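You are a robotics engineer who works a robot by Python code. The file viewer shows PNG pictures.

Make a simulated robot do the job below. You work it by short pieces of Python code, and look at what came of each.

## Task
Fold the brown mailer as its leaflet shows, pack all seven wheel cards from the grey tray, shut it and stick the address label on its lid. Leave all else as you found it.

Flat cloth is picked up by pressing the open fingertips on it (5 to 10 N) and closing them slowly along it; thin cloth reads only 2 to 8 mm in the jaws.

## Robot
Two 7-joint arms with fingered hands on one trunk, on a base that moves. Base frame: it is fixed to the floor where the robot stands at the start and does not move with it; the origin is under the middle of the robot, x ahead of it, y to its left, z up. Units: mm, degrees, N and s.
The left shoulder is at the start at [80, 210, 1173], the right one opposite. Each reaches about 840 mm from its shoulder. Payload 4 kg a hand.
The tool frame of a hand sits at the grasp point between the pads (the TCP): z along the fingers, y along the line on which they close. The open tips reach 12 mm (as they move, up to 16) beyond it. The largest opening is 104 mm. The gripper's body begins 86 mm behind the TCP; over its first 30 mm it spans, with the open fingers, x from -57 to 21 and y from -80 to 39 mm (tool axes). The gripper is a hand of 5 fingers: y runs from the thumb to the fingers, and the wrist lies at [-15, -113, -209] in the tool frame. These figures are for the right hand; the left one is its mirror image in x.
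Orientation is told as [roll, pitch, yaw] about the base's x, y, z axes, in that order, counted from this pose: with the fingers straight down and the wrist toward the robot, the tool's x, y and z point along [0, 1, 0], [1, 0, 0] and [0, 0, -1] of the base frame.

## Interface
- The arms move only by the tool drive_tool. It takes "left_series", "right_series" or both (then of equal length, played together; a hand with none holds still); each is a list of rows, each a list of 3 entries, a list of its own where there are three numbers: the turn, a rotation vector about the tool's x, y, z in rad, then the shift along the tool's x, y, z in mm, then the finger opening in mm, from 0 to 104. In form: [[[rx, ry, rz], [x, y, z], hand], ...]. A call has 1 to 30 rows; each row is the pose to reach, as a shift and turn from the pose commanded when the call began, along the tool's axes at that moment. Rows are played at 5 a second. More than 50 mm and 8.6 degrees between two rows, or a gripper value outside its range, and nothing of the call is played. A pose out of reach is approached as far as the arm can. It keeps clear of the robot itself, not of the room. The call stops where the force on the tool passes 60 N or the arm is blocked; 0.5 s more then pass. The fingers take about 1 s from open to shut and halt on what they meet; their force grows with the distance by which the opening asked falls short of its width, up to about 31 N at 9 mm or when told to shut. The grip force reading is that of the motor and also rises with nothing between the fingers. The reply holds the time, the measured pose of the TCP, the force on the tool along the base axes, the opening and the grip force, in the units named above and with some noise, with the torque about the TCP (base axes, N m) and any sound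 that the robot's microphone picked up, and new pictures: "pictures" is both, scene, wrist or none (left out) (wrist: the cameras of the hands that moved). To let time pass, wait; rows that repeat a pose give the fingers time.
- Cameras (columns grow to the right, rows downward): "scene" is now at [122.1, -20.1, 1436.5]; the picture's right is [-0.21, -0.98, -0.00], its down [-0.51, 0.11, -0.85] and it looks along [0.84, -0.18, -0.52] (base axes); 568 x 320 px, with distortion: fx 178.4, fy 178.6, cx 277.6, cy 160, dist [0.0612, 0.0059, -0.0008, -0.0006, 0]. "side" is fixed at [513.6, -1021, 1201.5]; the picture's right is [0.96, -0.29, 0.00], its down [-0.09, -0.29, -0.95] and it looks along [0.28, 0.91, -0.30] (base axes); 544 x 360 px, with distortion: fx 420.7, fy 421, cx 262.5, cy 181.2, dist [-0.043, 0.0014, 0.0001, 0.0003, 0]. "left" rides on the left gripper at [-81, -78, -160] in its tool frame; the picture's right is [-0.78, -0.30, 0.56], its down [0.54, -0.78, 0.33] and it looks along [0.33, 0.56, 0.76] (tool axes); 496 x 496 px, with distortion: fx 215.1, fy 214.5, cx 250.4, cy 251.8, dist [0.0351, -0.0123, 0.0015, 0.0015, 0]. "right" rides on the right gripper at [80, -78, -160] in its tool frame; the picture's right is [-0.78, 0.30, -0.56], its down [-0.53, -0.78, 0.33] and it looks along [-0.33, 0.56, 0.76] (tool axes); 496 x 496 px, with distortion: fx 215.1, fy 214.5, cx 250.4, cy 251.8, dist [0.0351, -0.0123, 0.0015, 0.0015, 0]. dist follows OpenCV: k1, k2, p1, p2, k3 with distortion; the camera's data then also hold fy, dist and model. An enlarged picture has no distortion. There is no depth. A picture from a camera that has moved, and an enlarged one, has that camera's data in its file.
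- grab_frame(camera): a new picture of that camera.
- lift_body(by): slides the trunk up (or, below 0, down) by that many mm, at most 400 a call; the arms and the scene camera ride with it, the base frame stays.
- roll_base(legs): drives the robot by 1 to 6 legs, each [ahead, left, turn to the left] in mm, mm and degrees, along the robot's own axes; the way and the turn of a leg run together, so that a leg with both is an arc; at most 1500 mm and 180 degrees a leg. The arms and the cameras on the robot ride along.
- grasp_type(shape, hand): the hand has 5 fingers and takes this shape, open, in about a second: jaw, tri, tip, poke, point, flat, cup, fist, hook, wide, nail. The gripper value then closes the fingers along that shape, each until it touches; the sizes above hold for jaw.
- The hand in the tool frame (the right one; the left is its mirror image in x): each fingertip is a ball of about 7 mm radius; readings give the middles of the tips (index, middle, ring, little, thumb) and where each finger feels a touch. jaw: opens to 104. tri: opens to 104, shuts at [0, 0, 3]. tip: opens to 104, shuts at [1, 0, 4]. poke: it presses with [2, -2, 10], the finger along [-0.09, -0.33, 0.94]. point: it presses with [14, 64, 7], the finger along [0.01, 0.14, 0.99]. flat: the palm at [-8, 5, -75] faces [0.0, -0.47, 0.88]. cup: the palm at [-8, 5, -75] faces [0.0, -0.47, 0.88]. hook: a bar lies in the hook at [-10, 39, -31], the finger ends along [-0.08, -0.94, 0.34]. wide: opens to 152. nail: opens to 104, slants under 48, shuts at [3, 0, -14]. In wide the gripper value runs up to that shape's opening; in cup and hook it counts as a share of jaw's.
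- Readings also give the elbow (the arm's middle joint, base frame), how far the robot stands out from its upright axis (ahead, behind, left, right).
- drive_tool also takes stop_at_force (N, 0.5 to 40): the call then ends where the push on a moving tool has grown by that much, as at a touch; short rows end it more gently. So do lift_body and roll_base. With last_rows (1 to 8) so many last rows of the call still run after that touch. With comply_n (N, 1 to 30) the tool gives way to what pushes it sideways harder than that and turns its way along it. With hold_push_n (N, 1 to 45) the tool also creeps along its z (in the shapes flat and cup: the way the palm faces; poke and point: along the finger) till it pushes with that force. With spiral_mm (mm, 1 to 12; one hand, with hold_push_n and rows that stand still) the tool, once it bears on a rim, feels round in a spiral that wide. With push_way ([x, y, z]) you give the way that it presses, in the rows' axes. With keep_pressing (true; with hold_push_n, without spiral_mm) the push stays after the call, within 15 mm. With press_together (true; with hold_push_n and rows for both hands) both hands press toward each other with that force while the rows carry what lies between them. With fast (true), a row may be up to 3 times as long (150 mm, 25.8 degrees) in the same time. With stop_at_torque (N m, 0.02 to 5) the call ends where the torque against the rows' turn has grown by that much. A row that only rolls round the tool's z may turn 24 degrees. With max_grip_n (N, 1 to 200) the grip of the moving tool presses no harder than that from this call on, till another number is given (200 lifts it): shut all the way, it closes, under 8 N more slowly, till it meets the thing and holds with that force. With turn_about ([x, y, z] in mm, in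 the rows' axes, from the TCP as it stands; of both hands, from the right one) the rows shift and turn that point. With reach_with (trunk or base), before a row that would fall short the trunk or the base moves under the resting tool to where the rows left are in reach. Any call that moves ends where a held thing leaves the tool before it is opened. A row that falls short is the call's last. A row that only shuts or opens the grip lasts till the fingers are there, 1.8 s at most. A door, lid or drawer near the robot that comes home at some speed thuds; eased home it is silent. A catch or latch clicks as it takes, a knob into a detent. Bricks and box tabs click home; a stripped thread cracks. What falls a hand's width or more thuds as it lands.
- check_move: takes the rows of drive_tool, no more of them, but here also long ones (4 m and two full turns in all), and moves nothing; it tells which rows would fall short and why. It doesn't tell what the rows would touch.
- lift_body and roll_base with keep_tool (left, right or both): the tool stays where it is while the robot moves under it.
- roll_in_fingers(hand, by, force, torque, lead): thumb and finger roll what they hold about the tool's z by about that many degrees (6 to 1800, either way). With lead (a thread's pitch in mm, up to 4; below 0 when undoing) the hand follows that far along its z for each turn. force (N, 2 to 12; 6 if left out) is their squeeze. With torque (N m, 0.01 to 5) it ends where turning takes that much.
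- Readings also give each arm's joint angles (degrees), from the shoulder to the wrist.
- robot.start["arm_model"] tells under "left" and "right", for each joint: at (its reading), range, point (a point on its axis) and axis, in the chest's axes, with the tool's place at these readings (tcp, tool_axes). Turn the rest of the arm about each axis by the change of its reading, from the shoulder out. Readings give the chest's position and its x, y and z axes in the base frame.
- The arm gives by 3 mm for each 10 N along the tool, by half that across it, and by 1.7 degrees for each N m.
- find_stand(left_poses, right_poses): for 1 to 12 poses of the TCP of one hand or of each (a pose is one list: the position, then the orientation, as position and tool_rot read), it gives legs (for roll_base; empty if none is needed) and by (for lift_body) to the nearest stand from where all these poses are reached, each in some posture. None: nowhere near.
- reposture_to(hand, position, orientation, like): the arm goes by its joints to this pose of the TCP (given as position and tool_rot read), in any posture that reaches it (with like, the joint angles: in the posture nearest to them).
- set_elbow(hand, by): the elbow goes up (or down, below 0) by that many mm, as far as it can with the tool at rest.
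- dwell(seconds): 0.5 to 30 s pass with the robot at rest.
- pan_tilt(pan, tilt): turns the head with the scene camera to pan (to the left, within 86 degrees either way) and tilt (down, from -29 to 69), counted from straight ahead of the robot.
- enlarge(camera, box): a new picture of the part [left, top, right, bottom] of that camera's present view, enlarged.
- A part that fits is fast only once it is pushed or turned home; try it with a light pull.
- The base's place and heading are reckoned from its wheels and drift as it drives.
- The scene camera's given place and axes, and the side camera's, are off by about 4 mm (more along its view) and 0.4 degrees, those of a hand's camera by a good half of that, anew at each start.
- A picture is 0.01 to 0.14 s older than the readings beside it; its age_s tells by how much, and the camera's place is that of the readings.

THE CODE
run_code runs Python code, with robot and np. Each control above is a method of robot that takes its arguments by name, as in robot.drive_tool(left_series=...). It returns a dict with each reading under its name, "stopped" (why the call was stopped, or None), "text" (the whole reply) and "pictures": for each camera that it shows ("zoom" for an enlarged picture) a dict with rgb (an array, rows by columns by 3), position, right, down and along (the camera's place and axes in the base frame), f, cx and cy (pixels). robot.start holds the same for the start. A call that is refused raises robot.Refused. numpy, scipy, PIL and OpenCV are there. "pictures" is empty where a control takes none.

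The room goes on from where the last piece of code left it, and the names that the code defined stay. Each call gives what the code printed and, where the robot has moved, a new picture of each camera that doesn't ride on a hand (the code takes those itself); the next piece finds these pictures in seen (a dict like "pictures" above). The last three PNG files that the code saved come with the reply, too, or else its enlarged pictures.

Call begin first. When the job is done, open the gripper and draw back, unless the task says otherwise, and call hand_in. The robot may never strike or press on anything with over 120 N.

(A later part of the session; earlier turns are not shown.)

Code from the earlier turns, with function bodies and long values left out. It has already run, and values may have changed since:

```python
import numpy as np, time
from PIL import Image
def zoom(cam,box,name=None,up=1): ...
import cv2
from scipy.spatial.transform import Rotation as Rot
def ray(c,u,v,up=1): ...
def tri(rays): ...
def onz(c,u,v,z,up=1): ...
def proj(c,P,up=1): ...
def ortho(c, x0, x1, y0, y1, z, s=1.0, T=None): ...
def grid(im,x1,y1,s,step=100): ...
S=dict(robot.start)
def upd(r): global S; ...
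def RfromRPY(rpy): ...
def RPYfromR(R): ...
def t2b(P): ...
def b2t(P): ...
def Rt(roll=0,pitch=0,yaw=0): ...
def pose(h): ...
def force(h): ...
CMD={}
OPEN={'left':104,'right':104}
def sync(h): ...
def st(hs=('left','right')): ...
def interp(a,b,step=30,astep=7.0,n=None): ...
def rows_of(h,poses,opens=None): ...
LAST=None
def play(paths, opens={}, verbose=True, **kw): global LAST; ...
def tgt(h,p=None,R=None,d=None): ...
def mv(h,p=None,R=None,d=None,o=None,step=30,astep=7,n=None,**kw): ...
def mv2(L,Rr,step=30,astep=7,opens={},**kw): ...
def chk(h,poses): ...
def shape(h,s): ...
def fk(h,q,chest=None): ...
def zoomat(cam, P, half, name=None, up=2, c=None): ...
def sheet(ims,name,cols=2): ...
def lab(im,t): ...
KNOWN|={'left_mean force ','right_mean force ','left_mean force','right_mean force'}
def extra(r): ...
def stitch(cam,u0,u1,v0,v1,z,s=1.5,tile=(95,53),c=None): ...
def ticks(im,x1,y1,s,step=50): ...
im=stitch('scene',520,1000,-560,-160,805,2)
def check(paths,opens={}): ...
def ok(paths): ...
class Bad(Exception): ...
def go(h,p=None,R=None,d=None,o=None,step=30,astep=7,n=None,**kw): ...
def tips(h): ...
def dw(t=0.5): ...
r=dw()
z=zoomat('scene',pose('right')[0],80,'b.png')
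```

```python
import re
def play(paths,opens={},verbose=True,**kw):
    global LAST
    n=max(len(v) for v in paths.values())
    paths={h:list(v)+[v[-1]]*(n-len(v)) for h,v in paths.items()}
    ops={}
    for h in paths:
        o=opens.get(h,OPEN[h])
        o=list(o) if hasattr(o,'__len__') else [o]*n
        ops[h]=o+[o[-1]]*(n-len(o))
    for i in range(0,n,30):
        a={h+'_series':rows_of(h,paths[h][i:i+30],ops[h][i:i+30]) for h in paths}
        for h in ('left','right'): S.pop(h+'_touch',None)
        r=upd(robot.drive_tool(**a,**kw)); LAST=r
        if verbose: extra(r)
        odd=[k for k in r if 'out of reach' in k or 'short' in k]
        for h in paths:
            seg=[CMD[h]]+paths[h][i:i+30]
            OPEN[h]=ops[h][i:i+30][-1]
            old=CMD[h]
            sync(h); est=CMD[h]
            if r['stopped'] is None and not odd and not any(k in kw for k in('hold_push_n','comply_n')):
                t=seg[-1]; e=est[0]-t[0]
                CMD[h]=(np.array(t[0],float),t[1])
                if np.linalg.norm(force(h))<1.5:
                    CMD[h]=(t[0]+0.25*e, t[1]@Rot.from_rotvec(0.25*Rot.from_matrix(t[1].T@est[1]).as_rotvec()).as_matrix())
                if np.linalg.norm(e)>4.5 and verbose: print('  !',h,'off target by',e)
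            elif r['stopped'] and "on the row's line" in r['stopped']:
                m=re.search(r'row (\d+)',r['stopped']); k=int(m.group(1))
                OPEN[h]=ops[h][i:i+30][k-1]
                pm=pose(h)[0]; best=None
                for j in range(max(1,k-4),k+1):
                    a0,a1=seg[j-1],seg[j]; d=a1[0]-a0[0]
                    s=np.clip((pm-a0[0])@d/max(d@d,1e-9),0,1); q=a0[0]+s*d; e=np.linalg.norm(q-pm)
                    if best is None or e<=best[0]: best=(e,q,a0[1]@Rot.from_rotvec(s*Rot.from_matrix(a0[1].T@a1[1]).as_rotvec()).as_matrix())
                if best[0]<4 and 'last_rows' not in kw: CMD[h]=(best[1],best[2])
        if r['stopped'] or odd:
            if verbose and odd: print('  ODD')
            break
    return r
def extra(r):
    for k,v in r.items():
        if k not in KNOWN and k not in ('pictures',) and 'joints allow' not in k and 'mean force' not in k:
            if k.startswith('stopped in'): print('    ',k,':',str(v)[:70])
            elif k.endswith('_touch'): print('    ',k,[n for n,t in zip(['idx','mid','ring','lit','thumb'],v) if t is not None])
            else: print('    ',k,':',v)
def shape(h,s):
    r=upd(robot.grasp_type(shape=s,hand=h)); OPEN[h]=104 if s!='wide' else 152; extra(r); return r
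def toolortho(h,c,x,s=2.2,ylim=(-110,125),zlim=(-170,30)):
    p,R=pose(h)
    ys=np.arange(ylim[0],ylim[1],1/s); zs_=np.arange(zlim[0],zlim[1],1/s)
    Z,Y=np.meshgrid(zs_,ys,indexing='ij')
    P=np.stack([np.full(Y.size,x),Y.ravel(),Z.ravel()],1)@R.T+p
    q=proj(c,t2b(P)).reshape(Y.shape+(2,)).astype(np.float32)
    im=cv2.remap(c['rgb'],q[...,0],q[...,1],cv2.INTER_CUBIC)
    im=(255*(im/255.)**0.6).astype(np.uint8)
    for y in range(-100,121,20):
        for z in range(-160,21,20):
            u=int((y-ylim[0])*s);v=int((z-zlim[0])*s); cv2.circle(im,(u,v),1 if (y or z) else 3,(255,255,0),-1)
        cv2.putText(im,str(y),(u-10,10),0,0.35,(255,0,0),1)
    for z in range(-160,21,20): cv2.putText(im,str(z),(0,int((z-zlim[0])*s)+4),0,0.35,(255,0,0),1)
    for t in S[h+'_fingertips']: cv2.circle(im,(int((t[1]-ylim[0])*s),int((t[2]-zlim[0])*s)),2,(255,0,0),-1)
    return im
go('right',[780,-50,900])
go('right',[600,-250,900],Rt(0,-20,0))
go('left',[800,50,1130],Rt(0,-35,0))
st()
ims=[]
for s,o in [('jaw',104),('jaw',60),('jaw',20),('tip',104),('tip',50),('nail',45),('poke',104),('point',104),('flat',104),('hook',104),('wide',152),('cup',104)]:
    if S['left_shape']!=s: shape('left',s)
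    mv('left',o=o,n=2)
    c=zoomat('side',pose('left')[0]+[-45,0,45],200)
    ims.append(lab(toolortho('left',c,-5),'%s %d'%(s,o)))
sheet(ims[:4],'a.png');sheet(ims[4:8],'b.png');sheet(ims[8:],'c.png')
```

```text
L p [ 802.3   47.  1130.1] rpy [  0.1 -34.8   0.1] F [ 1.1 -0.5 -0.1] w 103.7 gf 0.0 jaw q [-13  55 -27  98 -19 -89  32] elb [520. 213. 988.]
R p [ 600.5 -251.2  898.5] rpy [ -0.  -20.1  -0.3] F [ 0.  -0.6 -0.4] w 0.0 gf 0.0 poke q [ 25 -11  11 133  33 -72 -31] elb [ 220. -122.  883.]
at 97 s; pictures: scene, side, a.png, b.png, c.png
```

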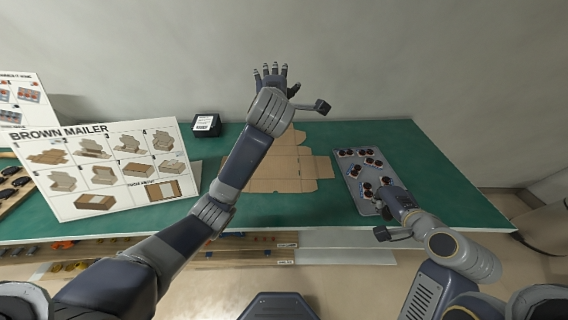

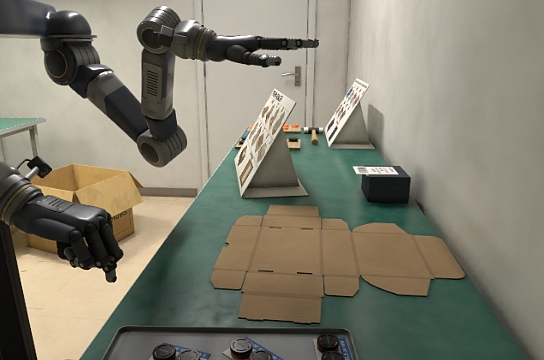

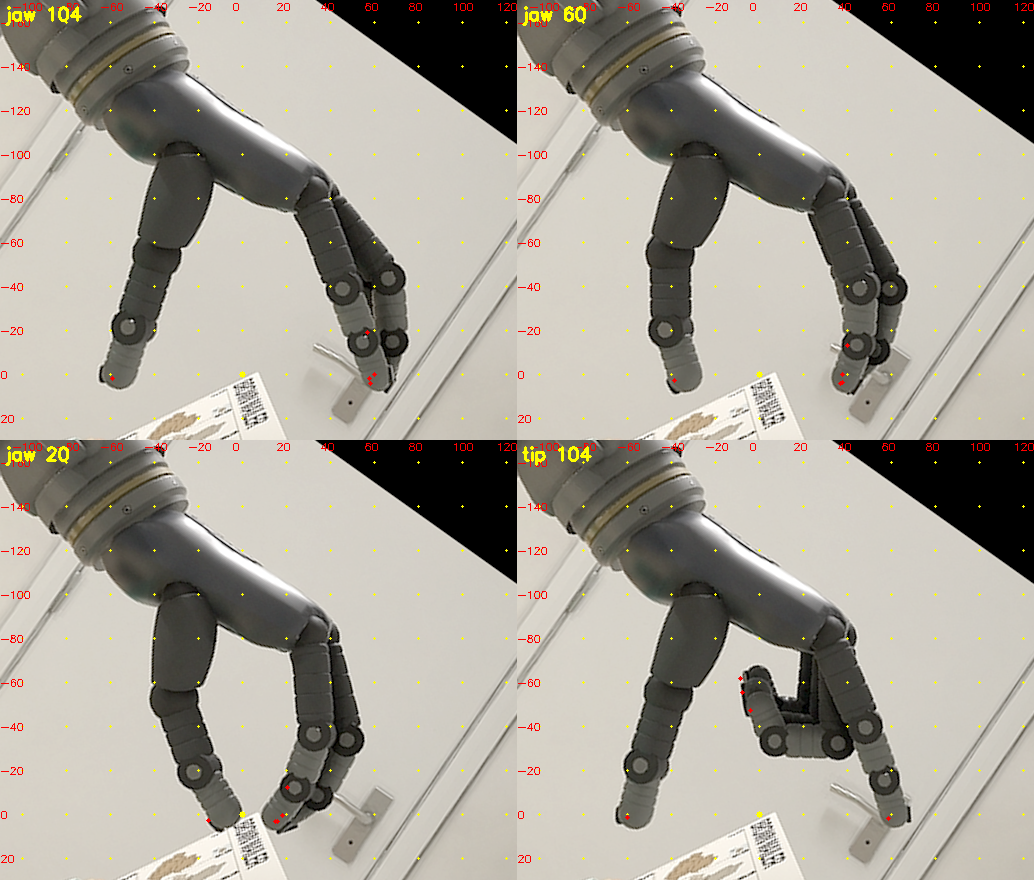

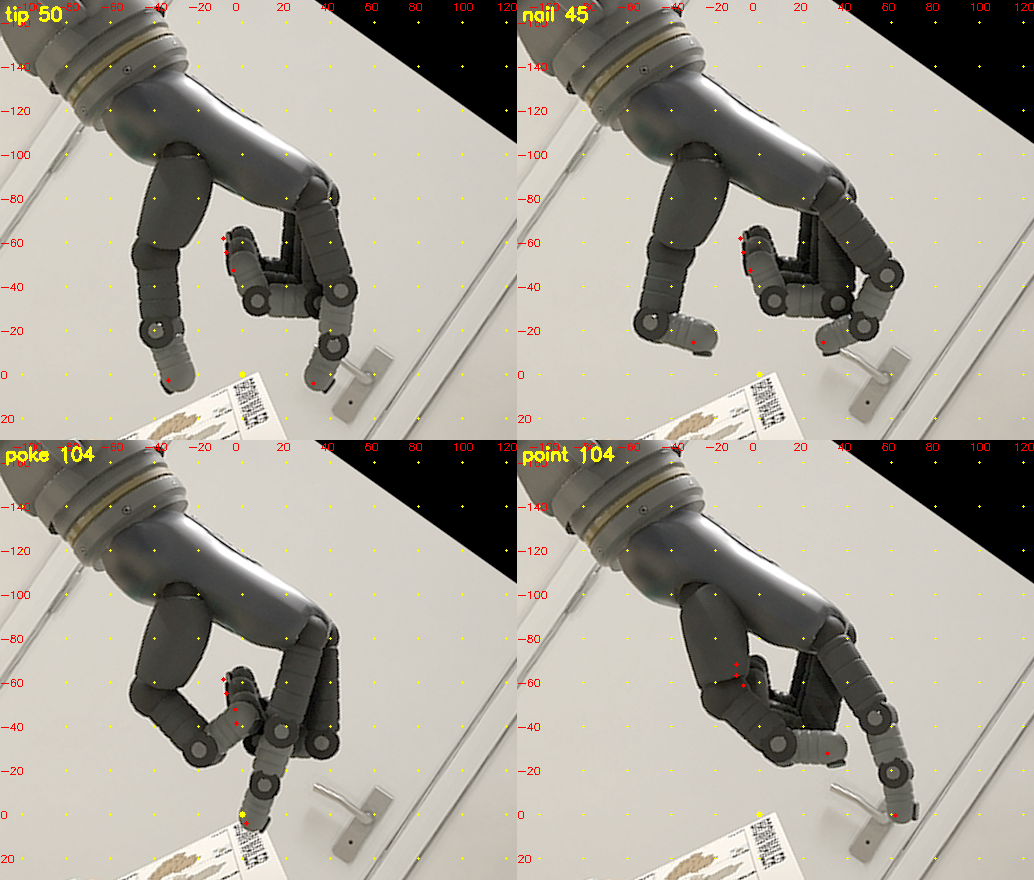

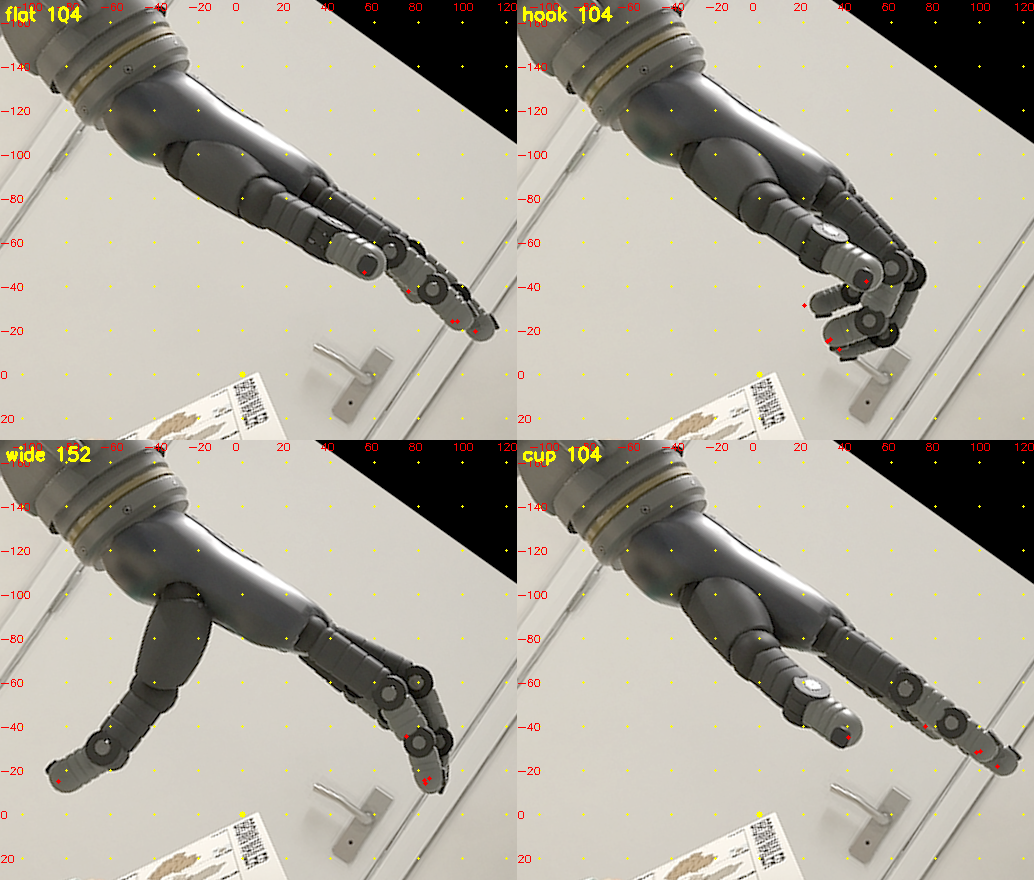

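```python
shape('left','jaw')
go('left',[826,65,950],Rt(0,-1,0),o=80)
go('left',[826,65,830],Rt(0,-1,0))
r=go('left',[826,65,800],step=2,stop_at_force=6)
dw(); st(['left']); print(tips('left'),S.get('left_touch'))
r=go('left',d=[-110,0,0],step=8)
dw(); st(['left']); print(tips('left'))
```

```text
stopped in row 12 (left hand) : the force on the tool changed by as much as was asked; the commanded p
L p [825.7  66.4 813.9] rpy [-0.1 -1.2  0. ] F [1.4 0.6 0.7] w 80.4 gf 0.1 jaw q [-11  40 -21  67  -6 -71  32] elb [460. 230. 933.]
[[873.1  61.1 811. ]
 [872.4  77.6 810.6]
 [872.6  93.5 814.7]
 [872.6 109.2 828.5]
 [778.6  65.9 809.5]] [None, None, None, None, [-3.6, -52.5, 11.6]]
L p [716.2  68.5 813. ] rpy [-0.1 -1.2  0. ] F [-0.6  0.3 -0.2] w 81.4 gf 0.0 jaw q [-12  22 -23  92 -13 -81  34] elb [382. 252. 889.]
[[763.6  63.2 810.1]
 [764.4  79.7 809.8]
 [763.1  95.6 813.8]
 [763.1 111.3 827.6]
 [668.4  68.7 808.3]]
at 110 s; pictures: scene, side
```

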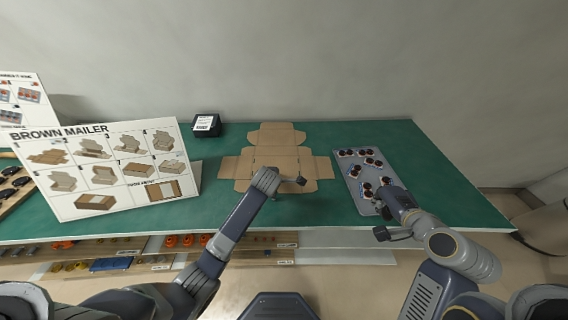

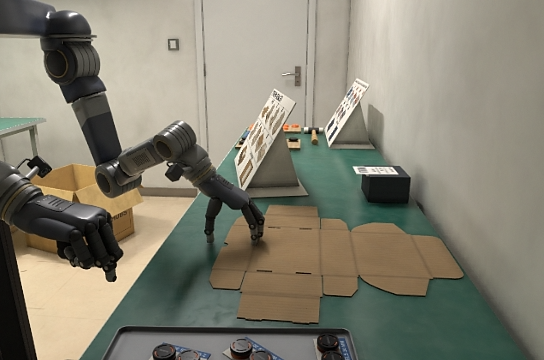

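```python
def mf(h,t=0.5):
    r=dw(t)
    for k in r:
        if k.startswith(h+'_mean force'): return b2t(r[k])
    return force(h)
def press(h,F,dirn=(0,0,-1),maxd=12,k=2.5,tol=1.0):
    # creep along dirn until the reaction is about F
    dirn=np.array(dirn,float); tot=0
    for i in range(8):
        f=-mf(h)@dirn
        if abs(f-F)<tol: break
        s=float(np.clip((F-f)/k,-3,3))
        if tot+s>maxd: print('  press: max depth'); break
        tot+=s; mv(h,d=dirn*s,n=1,verbose=False)
    print('  press',h,'%.1f N after %.1f mm'%(f,tot)); return f
go('left',d=[0,0,20])
go('left',[826,62,830],Rt(0,1,0))
r=go('left',[826,62,814],step=4)
press('left',9)
st(['left']); print(tips('left'),S.get('left_touch'))
r=go('left',d=[-30,0,0],step=6)
print(mf('left'))
```

```text
left_touch ['mid']
  press left 8.6 N after 4.8 mm
L p [827.   62.  814.9] rpy [-0.2 -0.3  0.1] F [0.1 1.8 8.1] w 81.0 gf 0.1 jaw q [-12  41 -19  65  -6 -71  32] elb [468. 226. 933.]
[[874.3  56.8 811.3]
 [874.1  74.  811.8]
 [873.8  89.2 815. ]
 [874.  104.9 828.7]
 [779.1  62.1 810.9]] [None, [9.5, 48.1, 12.7], None, None, None]
     left_touch ['idx', 'mid', 'thumb']
[ 0.2 -0.2  8.6]
at 119 s; pictures: scene, side
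```

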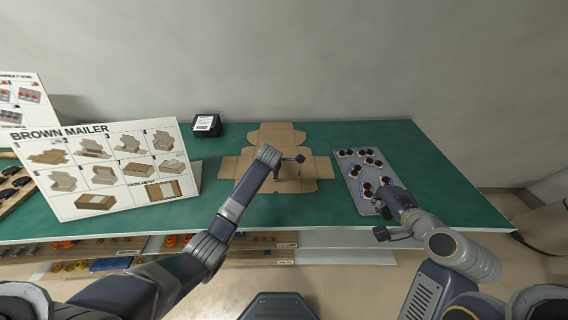

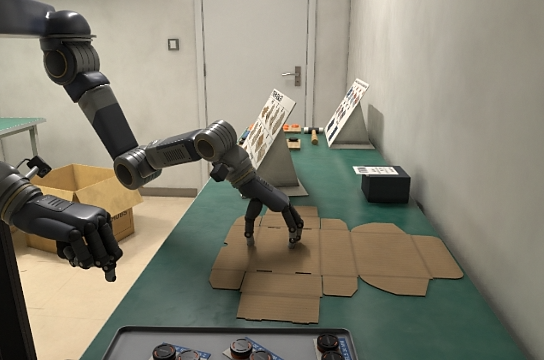

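```python
go('left',d=[0,0,25])
shape('left','wide')
go('left',[815,62,815],Rt(0,0,0))
r=go('left',[815,62,785],step=3,stop_at_force=3)
press('left',9)
st(['left']); print(tips('left'),S.get('left_touch'),S['left_fingertips'])
r=go('left',d=[-30,0,0],step=6)
print(force('left'),mf('left'),S.get('left_touch'))
```

```text
left_touch ['mid']
     stopped in row 10 (left hand) : the force on the tool changed by as much as was asked; the commanded p
  press left 8.1 N after 4.2 mm
L p [816.2  62.5 795.4] rpy [ 0.2 -0.8  0.1] F [-2.6  0.6  8.8] w 152.1 gf 0.2 wide q [-13  37 -20  66  -8 -69  33] elb [451. 232. 926.]
[[897.7  56.4 811.8]
 [898.9  73.6 810.1]
 [899.   90.6 814.2]
 [893.  108.5 835.1]
 [732.4  62.7 808.9]] [None, [8.5, 86.8, -6.0], None, None, [-0.3, -84.1, -9.8]] [[-6.1, 81.7, -15.3], [11.0, 82.9, -13.5], [28.1, 83.1, -17.5], [46.0, 77.5, -38.5], [0.4, -83.6, -14.7]]
     left_touch ['mid', 'thumb']
[1.9 0.4 4.3] [1.1 0.5 4.3] [None, [11.6, 85.4, -7.0], None, None, [0.1, -83.8, -8.4]]
at 130 s; pictures: scene, side
```

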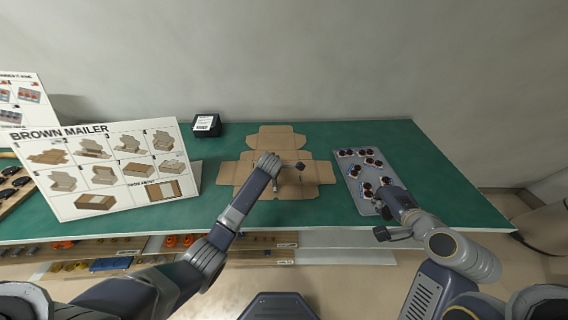

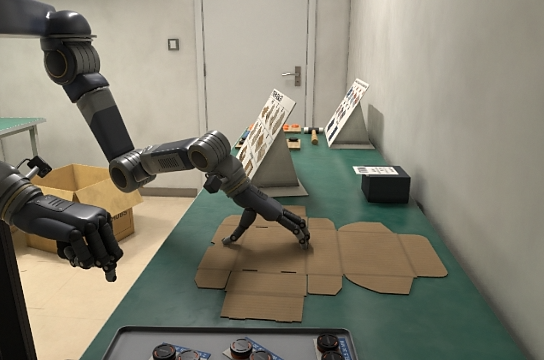

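```python
r=go('left',d=[-75,0,-1],step=8)
print(force('left'),S.get('left_touch'))
go('left',d=[0,0,60])
shape('left','jaw')
go('left',[640,220,960],Rt(0,-15,0))
im=stitch('scene',530,1070,-230,330,803.3,2)
Image.fromarray(ticks(im,1070,330,2)).save('a.png')
```

```text
left_touch ['mid', 'thumb']
[ 2.6 -0.3  7.2] [None, [10.8, 87.6, -6.4], None, None, [-0.5, -83.5, -8.6]]
at 149 s; pictures: scene, side, a.png
```

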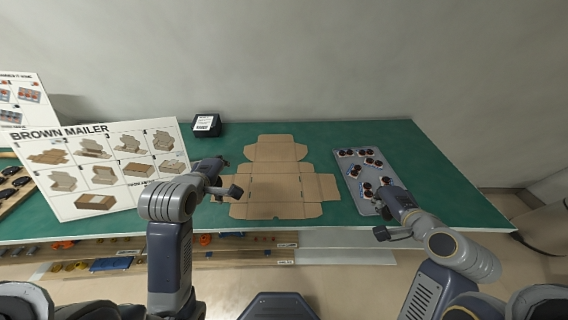

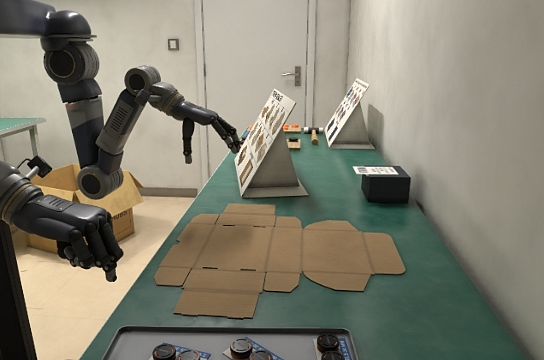

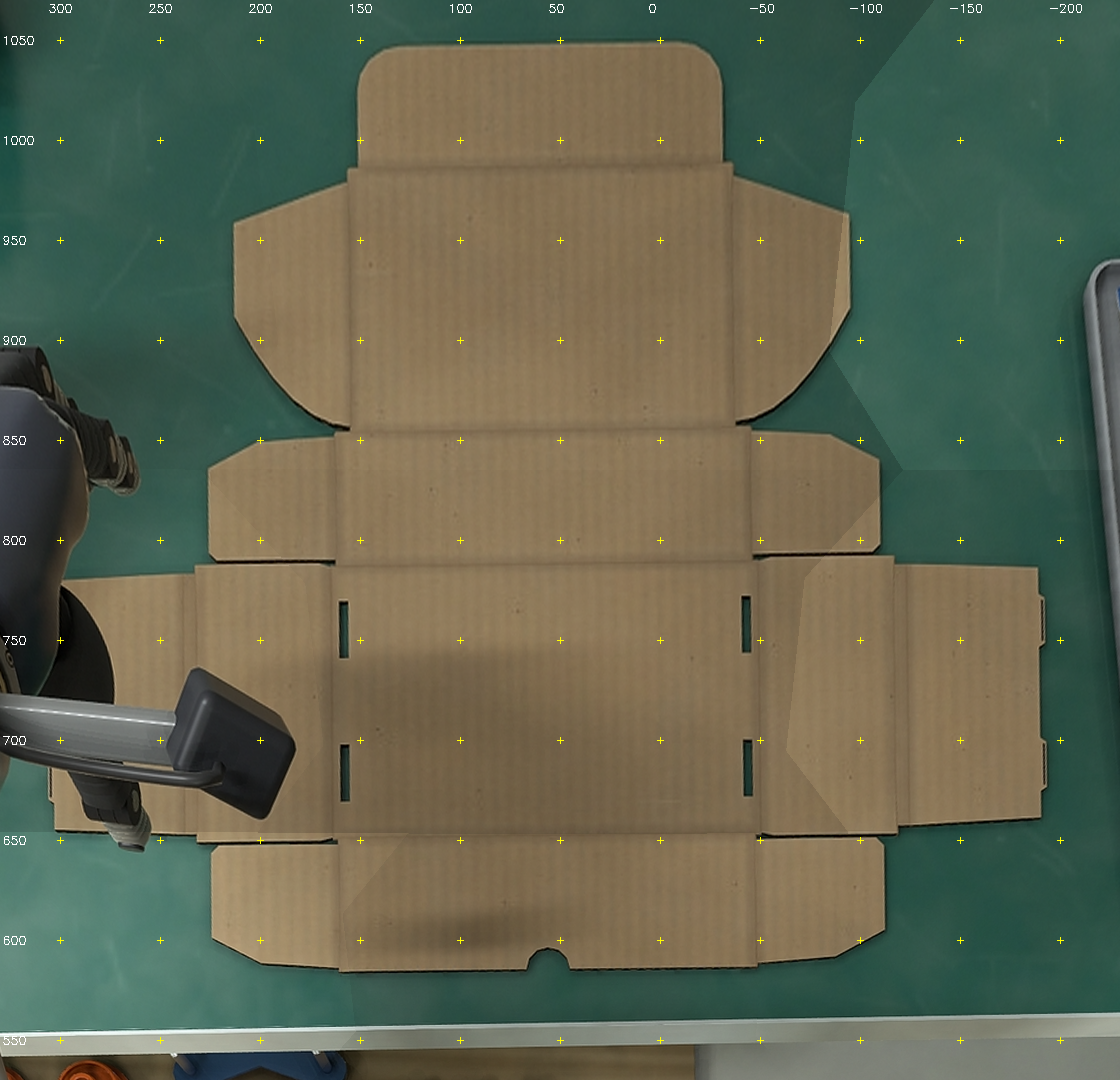

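```python
go('left',[620,260,980],Rt(0,-15,0))
go('right',[640,-200,930],Rt(0,-20,30))
shape('right','point')
def tipgo(h,P,R,k=0,**kw):
    off=np.array(S[h+'_fingertips'][k])
    return go(h,np.array(P,float)-R@off,R,**kw)
CAL=[];ims=[];ims2=[]
for P in [(640,-100,850),(640,120,850),(850,120,850),(850,-100,850),(750,20,980),(850,-100,1000)]:
    tipgo('right',P,Rt(0,-10,50)); dw()
    T=tips('right')[0]; rec={'P':T}
    for cam,L in (('scene',ims),('side',ims2)):
        z=zoomat(cam,T,60 if cam=='side' else 150)
        uv=proj(z,t2b(T))[0]; d=(t2b(T)-z['position'])@z['along']; k=z['f']/d
        sc_=6/k
        M=np.array([[sc_,0,180-sc_*uv[0]],[0,sc_,180-sc_*uv[1]]])
        im=cv2.warpAffine(z['rgb'],M,(360,360),flags=cv2.INTER_CUBIC)
        cv2.circle(im,(180,180),42,(255,0,0),1); cv2.drawMarker(im,(180,180),(255,0,0),0,10)
        rec[cam]=(z,M); L.append(im)
    CAL.append(rec)
sheet(ims,'a.png',3); sheet(ims2,'b.png',3)
```

```text
at 179 s; pictures: scene, side, a.png, b.png
```

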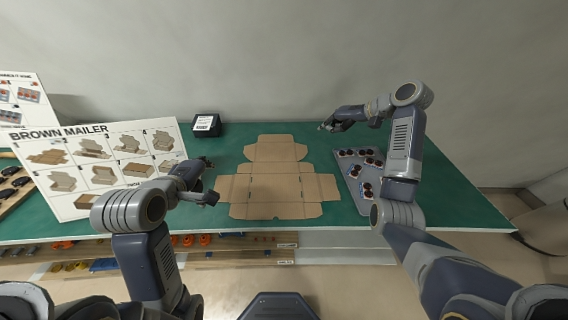

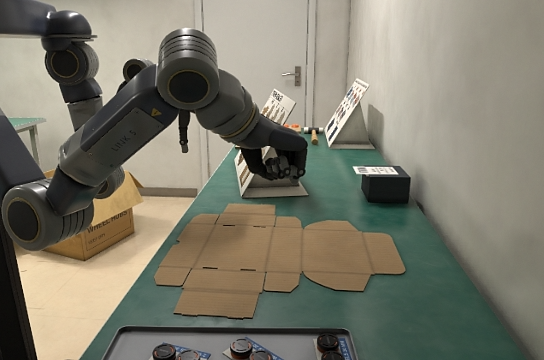

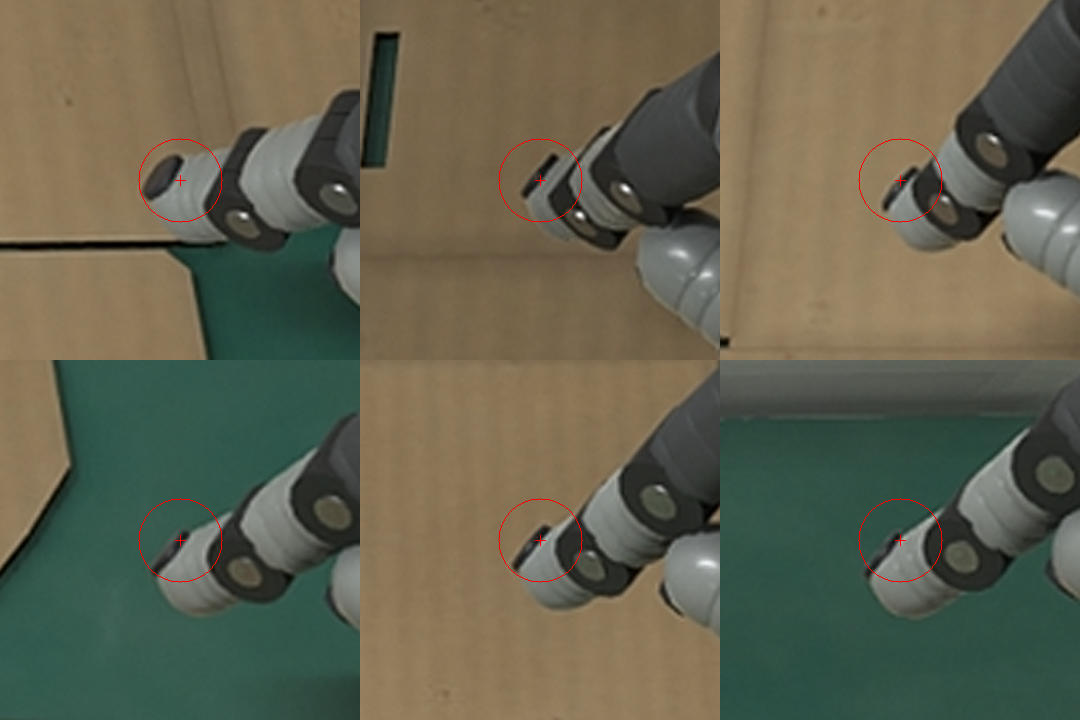

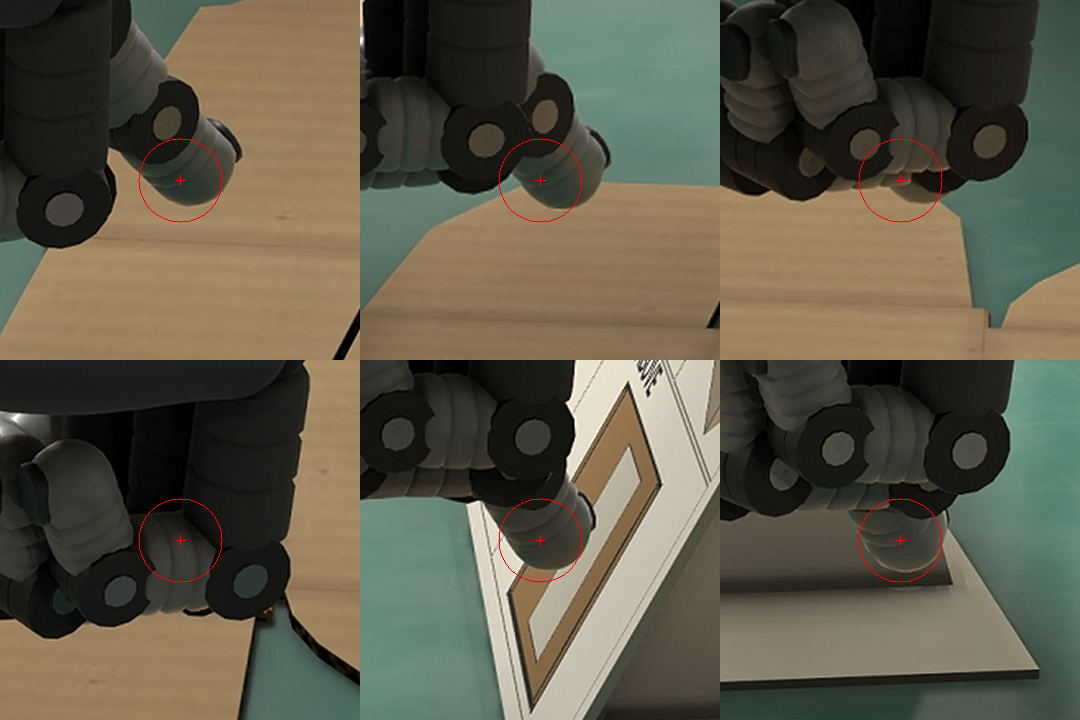

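```python
from scipy.optimize import least_squares
obs={'scene':{0:(197,202),1:(212,200),2:(210,208),3:(200,214),4:(205,208),5:(192,217)},
     'side':{0:(195,164),1:(203,167),2:(202,162),4:(192,169),5:(185,172)}}
def corr(c,x):
    c=dict(c); A=np.stack([c['right'],c['down'],c['along']],1)
    c['position']=np.array(c['position'])+A@x[:3]
    B=A@Rot.from_rotvec(np.radians(x[3:])).as_matrix()
    c['right'],c['down'],c['along']=B[:,0],B[:,1],B[:,2]
    return c
COR={'left':np.zeros(6),'right':np.zeros(6)}
for cam in obs:
    def res(x):
        r=[]
        for i,uv in obs[cam].items():
            z,M=CAL[i][cam]; q=proj(corr(z,x),t2b(CAL[i]['P']))[0]
            r+=list((M@np.r_[q,1]-uv)/6/0.7)
        return np.r_[r,x[:3]/4,x[3:]/0.4]
    s=least_squares(res,np.zeros(6)); COR[cam]=s.x; print(cam,np.round(s.x,2).tolist(),res(s.x)[:-6]*0.7)
def grab(cam):
    return corr(robot.grab_frame(camera=cam)['pictures'][cam],COR[cam])
def zoom(cam,box,name=None,up=1):
    r=robot.enlarge(camera=cam,box=[int(round(b)) for b in box])
    z=corr(r['pictures']['zoom'],COR[cam])
    if name:
        im=Image.fromarray(z['rgb'])
        if up!=1: im=im.resize((int(im.width*up),int(im.height*up)),Image.LANCZOS)
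        im.save(name)
    return z
shape('right','jaw')
go('right',[640,-160,930],Rt(0,-15,0))
go('left',[640,250,930],Rt(0,-15,0))
dw()
for cam,nm in (('scene','a.png'),('right','b.png'),('left','c.png')):
    im=stitch(cam,540,880,-210,320,803.3,2,tile=(95,53) if cam=='scene' else (160,160),c=grab(cam))
    Image.fromarray(ticks(im,880,320,2)).save(nm)
```

```text
scene [-3.14, -2.18, -6.28, 0.22, -0.1, -0.02] [ 0.  -0.2 -0.5 -0.   0.   0.6 -0.1 -0.3 -0.3  0.1  0.8 -0.3]
side [3.37, -0.23, -1.61, -0.16, -0.4, 0.09] [ 0.2  0.5 -0.1 -0.3 -0.6  0.4  0.3 -0.1  0.4 -0.4]
at 229 s; pictures: scene, side, a.png, b.png, c.png
```

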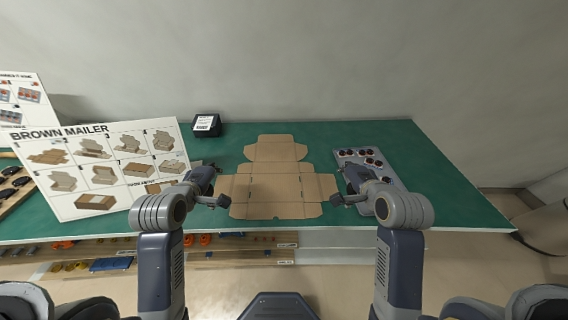

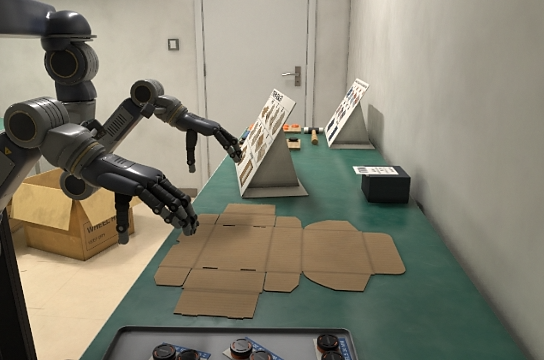

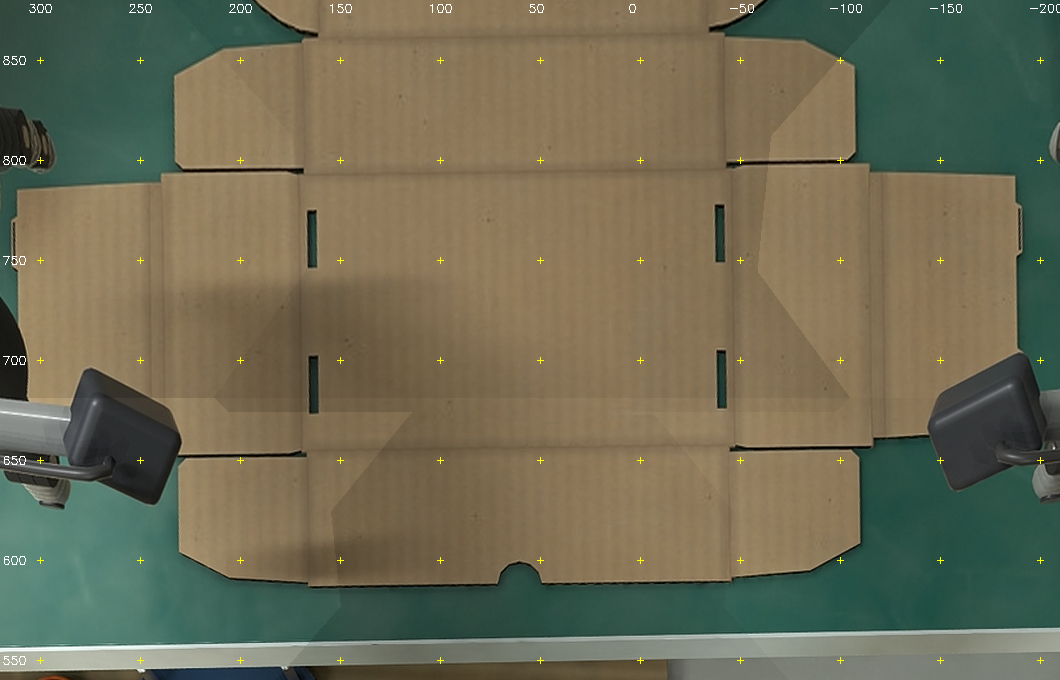

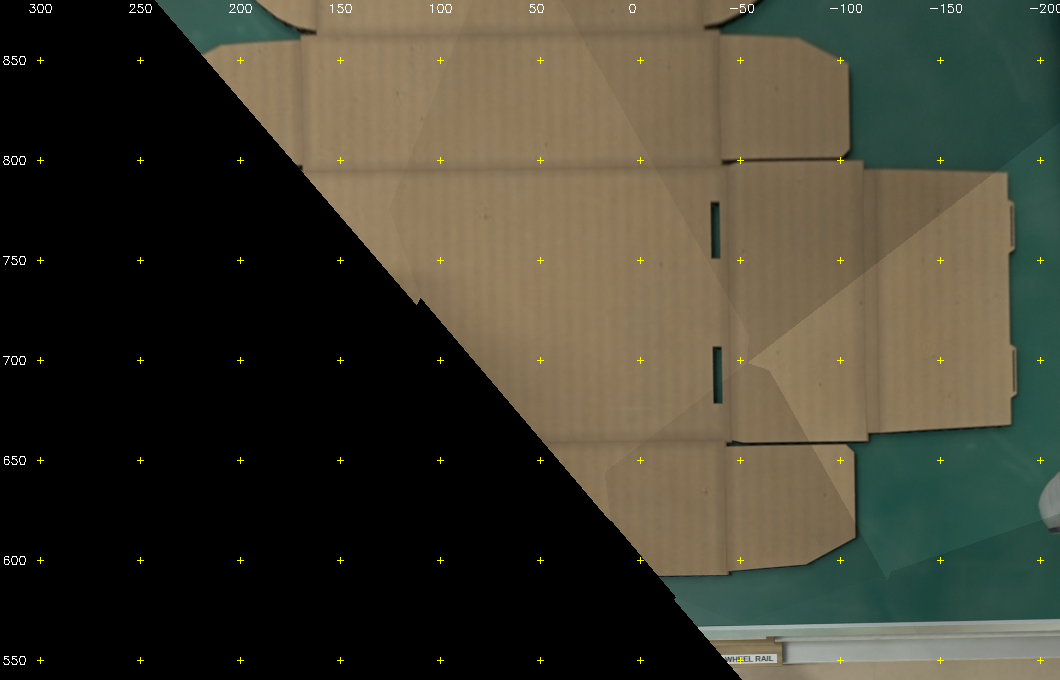

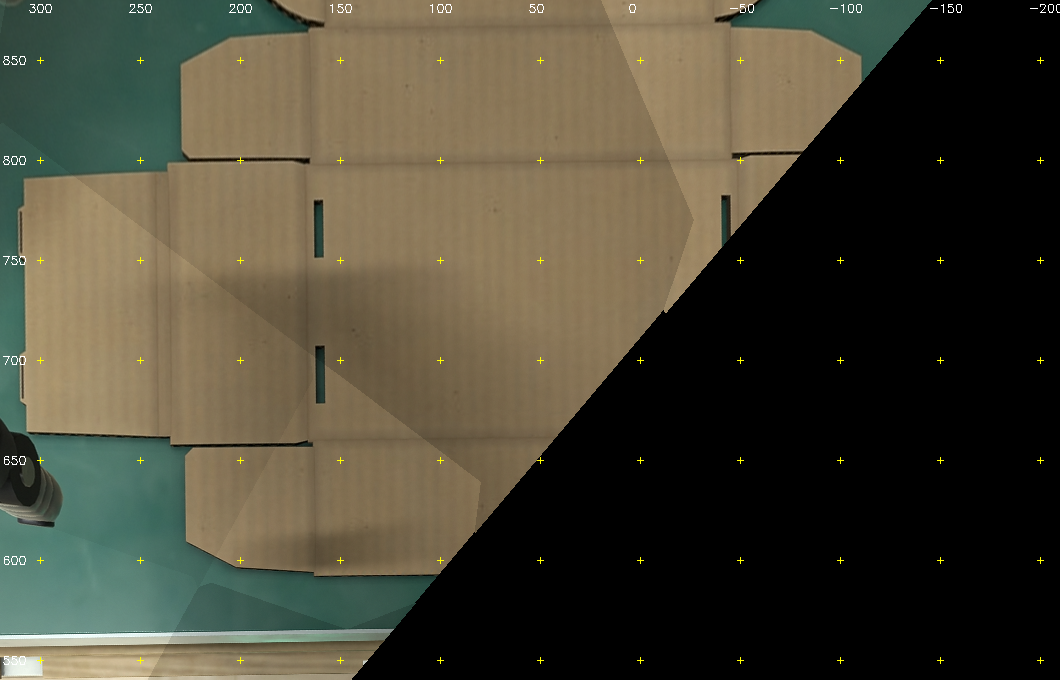

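```python
ZT=800.2; TK=3.1
def mir(p): return [(x,-y) for x,y in p]
PAN={}
def addp(n,par,poly,hp,ax): PAN[n]=dict(par=par,poly=np.array(poly,float),hp=None if hp is None else np.array([hp[0],hp[1],0.]),ax=None if ax is None else np.array(ax,float))
addp('base',None,[(-69,-107.5),(69,-107.5),(69,107.5),(-69,107.5)],None,None)
addp('front','base',[(-69,-105),(-69,105),(-136.5,105),(-136.5,-105)],(-69,0),(0,1,0))
addp('back','base',[(69,-105),(136.5,-105),(136.5,105),(69,105)],(69,0),(0,-1,0))
addp('lid','back',[(136.5,-96.5),(269,-96.5),(269,96.5),(136.5,96.5)],(136.5,0),(0,-1,0))
addp('tuck','lid',[(269,-92),(308,-92),(324,-85),(331,-69),(331,69),(324,85),(308,92),(269,92)],(269,0),(0,-1,0))
for s,sg in (('L',1),('R',-1)):
    f=(lambda p:p) if sg>0 else mir
    addp('fe'+s,'front',f([(-71,105),(-71,166),(-75,170),(-118,170),(-132,145),(-134.5,105)]),(0,105*sg),(sg,0,0))
    addp('be'+s,'back',f([(71,105),(71,166),(75,170),(118,170),(132,145),(134.5,105)]),(0,105*sg),(sg,0,0))
    addp('so'+s,'base',f([(-70.5,107.5),(70.5,107.5),(70.5,177),(-70.5,177)]),(0,107.5*sg),(sg,0,0))
    addp('sp'+s,'so'+s,f([(-66.5,177),(66.5,177),(66.5,183.5),(-66.5,183.5)]),(0,177*sg),(sg,0,0))
    addp('si'+s,'sp'+s,f([(-66.5,183.5),(66.5,183.5),(63.5,249.5),(-63.5,249.5)]),(0,183.5*sg),(sg,0,0))
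    addp('lf'+s,'lid',f([(138,96.5),(142,111),(152,126),(172,143),(195,155),(242,155),(263,96.5)]),(0,96.5*sg),(sg,0,0))
BOX=dict(x=726.5,y=61.,yaw=0.8)
ANG={n:0. for n in PAN if n!='base'}
def Tbox(box=None):
    b=box or BOX; T=np.eye(4); T[:3,:3]=Rot.from_euler('z',b['yaw'],degrees=True).as_matrix(); T[:3,3]=[b['x'],b['y'],ZT+TK/2+b.get('dz',0)]; return T
def panT(ang=None,box=None):
    a=dict(ANG); a.update(ang or {}); T={'base':Tbox(box)}
    for n,p in PAN.items():
        if n=='base': continue
        M=np.eye(4); R=Rot.from_rotvec(p['ax']*np.radians(a[n])).as_matrix(); M[:3,:3]=R; M[:3,3]=p['hp']-R@p['hp']
        T[n]=T[p['par']]@M
    return T
def ap(T,P): return np.asarray(P,float)@T[:3,:3].T+T[:3,3]
def B(x,y,z=0):  # box frame (z over the table) -> table frame
    return ap(Tbox(),[x,y,z-TK/2])
def RB(roll=0,pitch=0,yaw=0): return Rt(roll,pitch,yaw+BOX['yaw'])
def ppt(n,x,y,z=0,ang=None): return ap(panT(ang)[n],[x,y,z])
def overlay(c,up=2,ang=None,box=None,only=None,hands=()):
    im=np.array(Image.fromarray(c['rgb']).resize((c['rgb'].shape[1]*up,c['rgb'].shape[0]*up),Image.LANCZOS))
    T=panT(ang,box)
    for n,p in PAN.items():
        if only is not None and n not in only: continue
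        P=t2b(ap(T[n],np.c_[p['poly'],np.full(len(p['poly']),0.)]))
        if ((P-c['position'])@c['along']).min()<20: continue
        Q=np.concatenate([np.linspace(P[i],P[(i+1)%len(P)],6) for i in range(len(P))])
        uv=proj(c,Q,up)
        cv2.polylines(im,[np.round(np.clip(uv,-5000,5000)*8).astype(np.int32)],True,(0,255,255),1,cv2.LINE_AA,3)
    for h in hands:
        for nm,a,b,r in handcaps(h,*pose(h)):
            P=t2b(np.array([a,b])); d=(P-c['position'])@c['along']
            if d.min()<20: continue
            uv=proj(c,P,up)
            cv2.line(im,tuple(uv[0].astype(int)),tuple(uv[1].astype(int)),(255,0,0),1)
            for k in (0,1): cv2.circle(im,tuple(uv[k].astype(int)),int(r*c['f']*up/d[k]),(255,120,0),1)
    return im
# hand model (right hand; y,z profiles)
def lerp(tab,o):
    ks=sorted(tab); return np.array([np.interp(o,ks,[np.array(tab[k],float).ravel()[i] for k in ks]) for i in range(np.array(tab[ks[0]]).size)]).reshape(-1,2)
IDX={104:[(43,-35),(52,-11),(58,3)],60:[(43,-35),(41,-10),(37,3.5)],20:[(30,-33),(21,-8),(16,3)],0:[(23,-33),(13,-8),(6,4)],152:[(64,-51),(77,-29),(83,-14)]}
MID={104:[(63,-40),(65,-11),(59,4)],60:[(57,-35),(50,-7),(37,4)],20:[(45,-30),(31,-5),(17,4)],0:[(37,-28),(22,-4),(6,4)],152:[(77,-56),(87,-29),(83,-13.5)]}
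RNG={104:[(52,-38),(59,-14),(60,0.5)],60:[(48,-35),(46,-11),(38,0.7)],20:[(36,-33),(26,-9),(18,1)],0:[(29,-32),(18,-8),(7,0)],152:[(68,-53),(80,-31),(83,-17)]}
LIT={104:[(38,-50),(49,-32),(57,-19)],60:[(32,-46),(38,-26),(39,-12)],20:[(24,-44),(23,-25),(20,-12)],0:[(19,-43),(15,-24),(9,-12)],152:[(48,-60),(63,-46),(76,-36)]}
THB={104:[(-42,-50),(-55,-18),(-59,2)],60:[(-42,-50),(-46,-17),(-38,3)],20:[(-37,-48),(-25,-15),(-17,3)],0:[(-33,-47),(-17,-15),(-7,3)],152:[(-42,-50),(-67,-27),(-84,-15.5)]}
MCP=[(7,28,-80),(-11,34,-78),(-28,29,-81),(-45,17,-85)]
XS=[6,-11,-27,-43]
CURL=[None,[(33,-29),(4,-29),(-4.5,-47.5)],[(28,-37),(3,-37),(-7,-55)],[(18,-47),(-1,-46),(-8,-62)]]
def handtool(sh,o):
    F=[];
    J=[lerp(t,o) for t in (IDX,MID,RNG,LIT)]; Th=np.c_[np.zeros(3),lerp(THB,o)]
    xs=list(XS); xt=list(XS)
    if sh in('tip','nail','poke','point'): J[1:]=[np.array(c,float) for c in CURL[1:]]; xt=[1,-9,-25,-36]
    if sh=='tri': J[2:]=[np.array(c,float) for c in CURL[2:]]
    if sh=='nail' and o<=48: J[0]=np.array([(55+(o-45)*.5,-41),(45+(o-45)*.5,-18),(28.5+(o-45)*.5,-14)]); Th=np.array([(0,-42,-50),(1,-52-(o-45)*.5,-20),(1.5,-30-(o-45)*.5,-14)])
    if sh=='poke': J[0]=np.array([(15,-34),(7,-9),(1,3.)]); xt[0]=2; Th=np.array([(2,-44,-49),(4,-22,-25),(6,-3,-41.)])
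    if sh=='point': J[0]=np.array([(50,-40),(58,-15),(62.5,0.)]); xt[0]=14.7; Th=np.array([(8,-20,-51),(14,6,-28),(18,31.7,-26.)])
    if sh in('flat','cup'):
        J=[np.array(j,float) for j in ([(64,-52),(84,-34),(96.6,-23.5)],[(73,-51),(94,-30),(105.6,-18.8)],[(66,-53),(85,-33),(97,-22)],[(47,-61),(64,-46),(76,-36)])]; xt=[12.4,-10.3,-32.8,-55.2]
        Th=np.array([(22,5,-76),(35,34,-58),(41.5,55.6,-47.9)]) if sh=='flat' else np.array([(28,-8,-68),(44,19,-47),(54,37,-35.)])
    if sh=='hook':
        J=[np.array(j,float) for j in ([(57,-44),(47,-21),(33.5,-17.4)],[(66,-42),(54,-15),(37,-10)],[(58,-44),(46,-19),(31,-14.4)],[(42,-53),(35,-33),(22,-30)])]; xt=[8,-11.4,-28,-45.6]
        Th=np.array([(26,0,-72),(41,28,-53),(49,48,-42.)])
    nm=['idx','mid','ring','lit']
    for i in range(4):
        m=np.array(MCP[i],float); P=[m]+[np.array([m[0]+(xt[i]-m[0])*w,*J[i][k]]) for k,w in enumerate((0.5,0.82,1))]
        F+=[(nm[i]+'1',P[0],P[1],9),(nm[i]+'2',P[1],P[2],8),(nm[i]+'3',P[2],P[3],7)]
        F+=[('palm',np.array([m[0]*0.8,m[1]-10,m[2]-4]),np.array([-19+(m[0]+19)*0.55,-45,-114.]),15)]
    F+=[('th1',np.array([3,-31,-92.]),Th[0]*0.8+0.2*np.array([3,-31,-92.]),15),('th2',Th[0],Th[1],9.5),('th3',Th[1],Th[2],7.5)]
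    F+=[('wrist',np.array([-15,-60,-140.]),np.array([-15,-113,-209.]),42),('cam',np.array([84,-84,-168.]),np.array([84,-84,-169.]),22),('camarm',np.array([80,-84,-172.]),np.array([10,-80,-165.]),12)]
    return F
def handcaps(h,p,R,sh=None,o=None):
    sh=sh or S[h+'_shape']; o=OPEN[h] if o is None else o
    m=np.array([1,1,1.]) if h=='right' else np.array([-1,1,1.])
    return [(n,R@(a*m)+p,R@(b*m)+p,r) for n,a,b,r in handtool(sh,o)]
def capsamples(caps):
    P=[];r=[];nm=[]
    for n,a,b,rr in caps:
        k=int(max(2,np.ceil(np.linalg.norm(b-a)/5)+1))
        P.append(np.linspace(a,b,k)); r+=[rr]*k; nm+=[n]*k
    return np.concatenate(P),np.array(r),np.array(nm)
def polydist(Q,poly):
    d=np.full(len(Q),1e9); ins=np.zeros(len(Q),bool)
    for i in range(len(poly)):
        a,b=poly[i],poly[(i+1)%len(poly)]; e=b-a
        t=np.clip((Q-a)@e/(e@e),0,1); d=np.minimum(d,np.linalg.norm(Q-a-t[:,None]*e,axis=1))
        c=((a[1]>Q[:,1])!=(b[1]>Q[:,1]))&(Q[:,0]<a[0]+(Q[:,1]-a[1])*e[0]/(e[1] if e[1]!=0 else 1e-9)); ins^=c
    d[ins]=0; return d
OBST={}
def clear(h,p,R,sh=None,o=None,ang=None,box=None,other=None,lim=15):
    P,r,nm=capsamples(handcaps(h,p,R,sh,o)); out=[]
    T=panT(ang,box)
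    for n,pp in PAN.items():
        Q=(P-T[n][:3,3])@T[n][:3,:3]
        d=np.hypot(polydist(Q[:,:2],pp['poly']),np.maximum(np.abs(Q[:,2])-TK/2,0))-r
        for part in set(nm[d<lim]): out.append((round(float(d[nm==part].min()),1),n,str(part)))
    d=P[:,2]-r-ZT; d[P[:,0]+r<560]=1e3
    for part in set(nm[d<lim]): out.append((round(float(d[nm==part].min()),1),'table',str(part)))
    for n,(c,Rm,half) in OBST.items():
        d=np.linalg.norm(np.maximum(np.abs((P-c)@Rm)-half,0),axis=1)-r; i=d.argmin()
        if d[i]<lim+15: out.append((round(float(d[i]),1),n,str(nm[i])))
    if other is not None:
        P2,r2,nm2=capsamples(other); D=np.linalg.norm(P[:,None]-P2[None],axis=2)-r[:,None]-r2[None]
        i,j=np.unravel_index(D.argmin(),D.shape)
        if D[i,j]<lim+25: out.append((round(float(D[i,j]),1),'other:'+str(nm2[j]),str(nm[i])))
    return sorted(out)
def look(P=None,half=200,cams=('scene','side'),ov=True,hands=(),only=None,up=2):
    global ZZ
    P=B(20,0,40) if P is None else P; ZZ={}
    for cam,nm in zip(cams,('a.png','b.png','c.png')):
        z=zoomat(cam,P,half,c=grab(cam)); ZZ[cam]=z
        Image.fromarray(overlay(z,up,only=only if ov else [],hands=hands)).save(nm)
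look(half=300,hands=('left','right'))
# leaflet corners
c=grab('scene'); c2=grab('side')
```

```text
at 234 s; pictures: a.png, b.png
```

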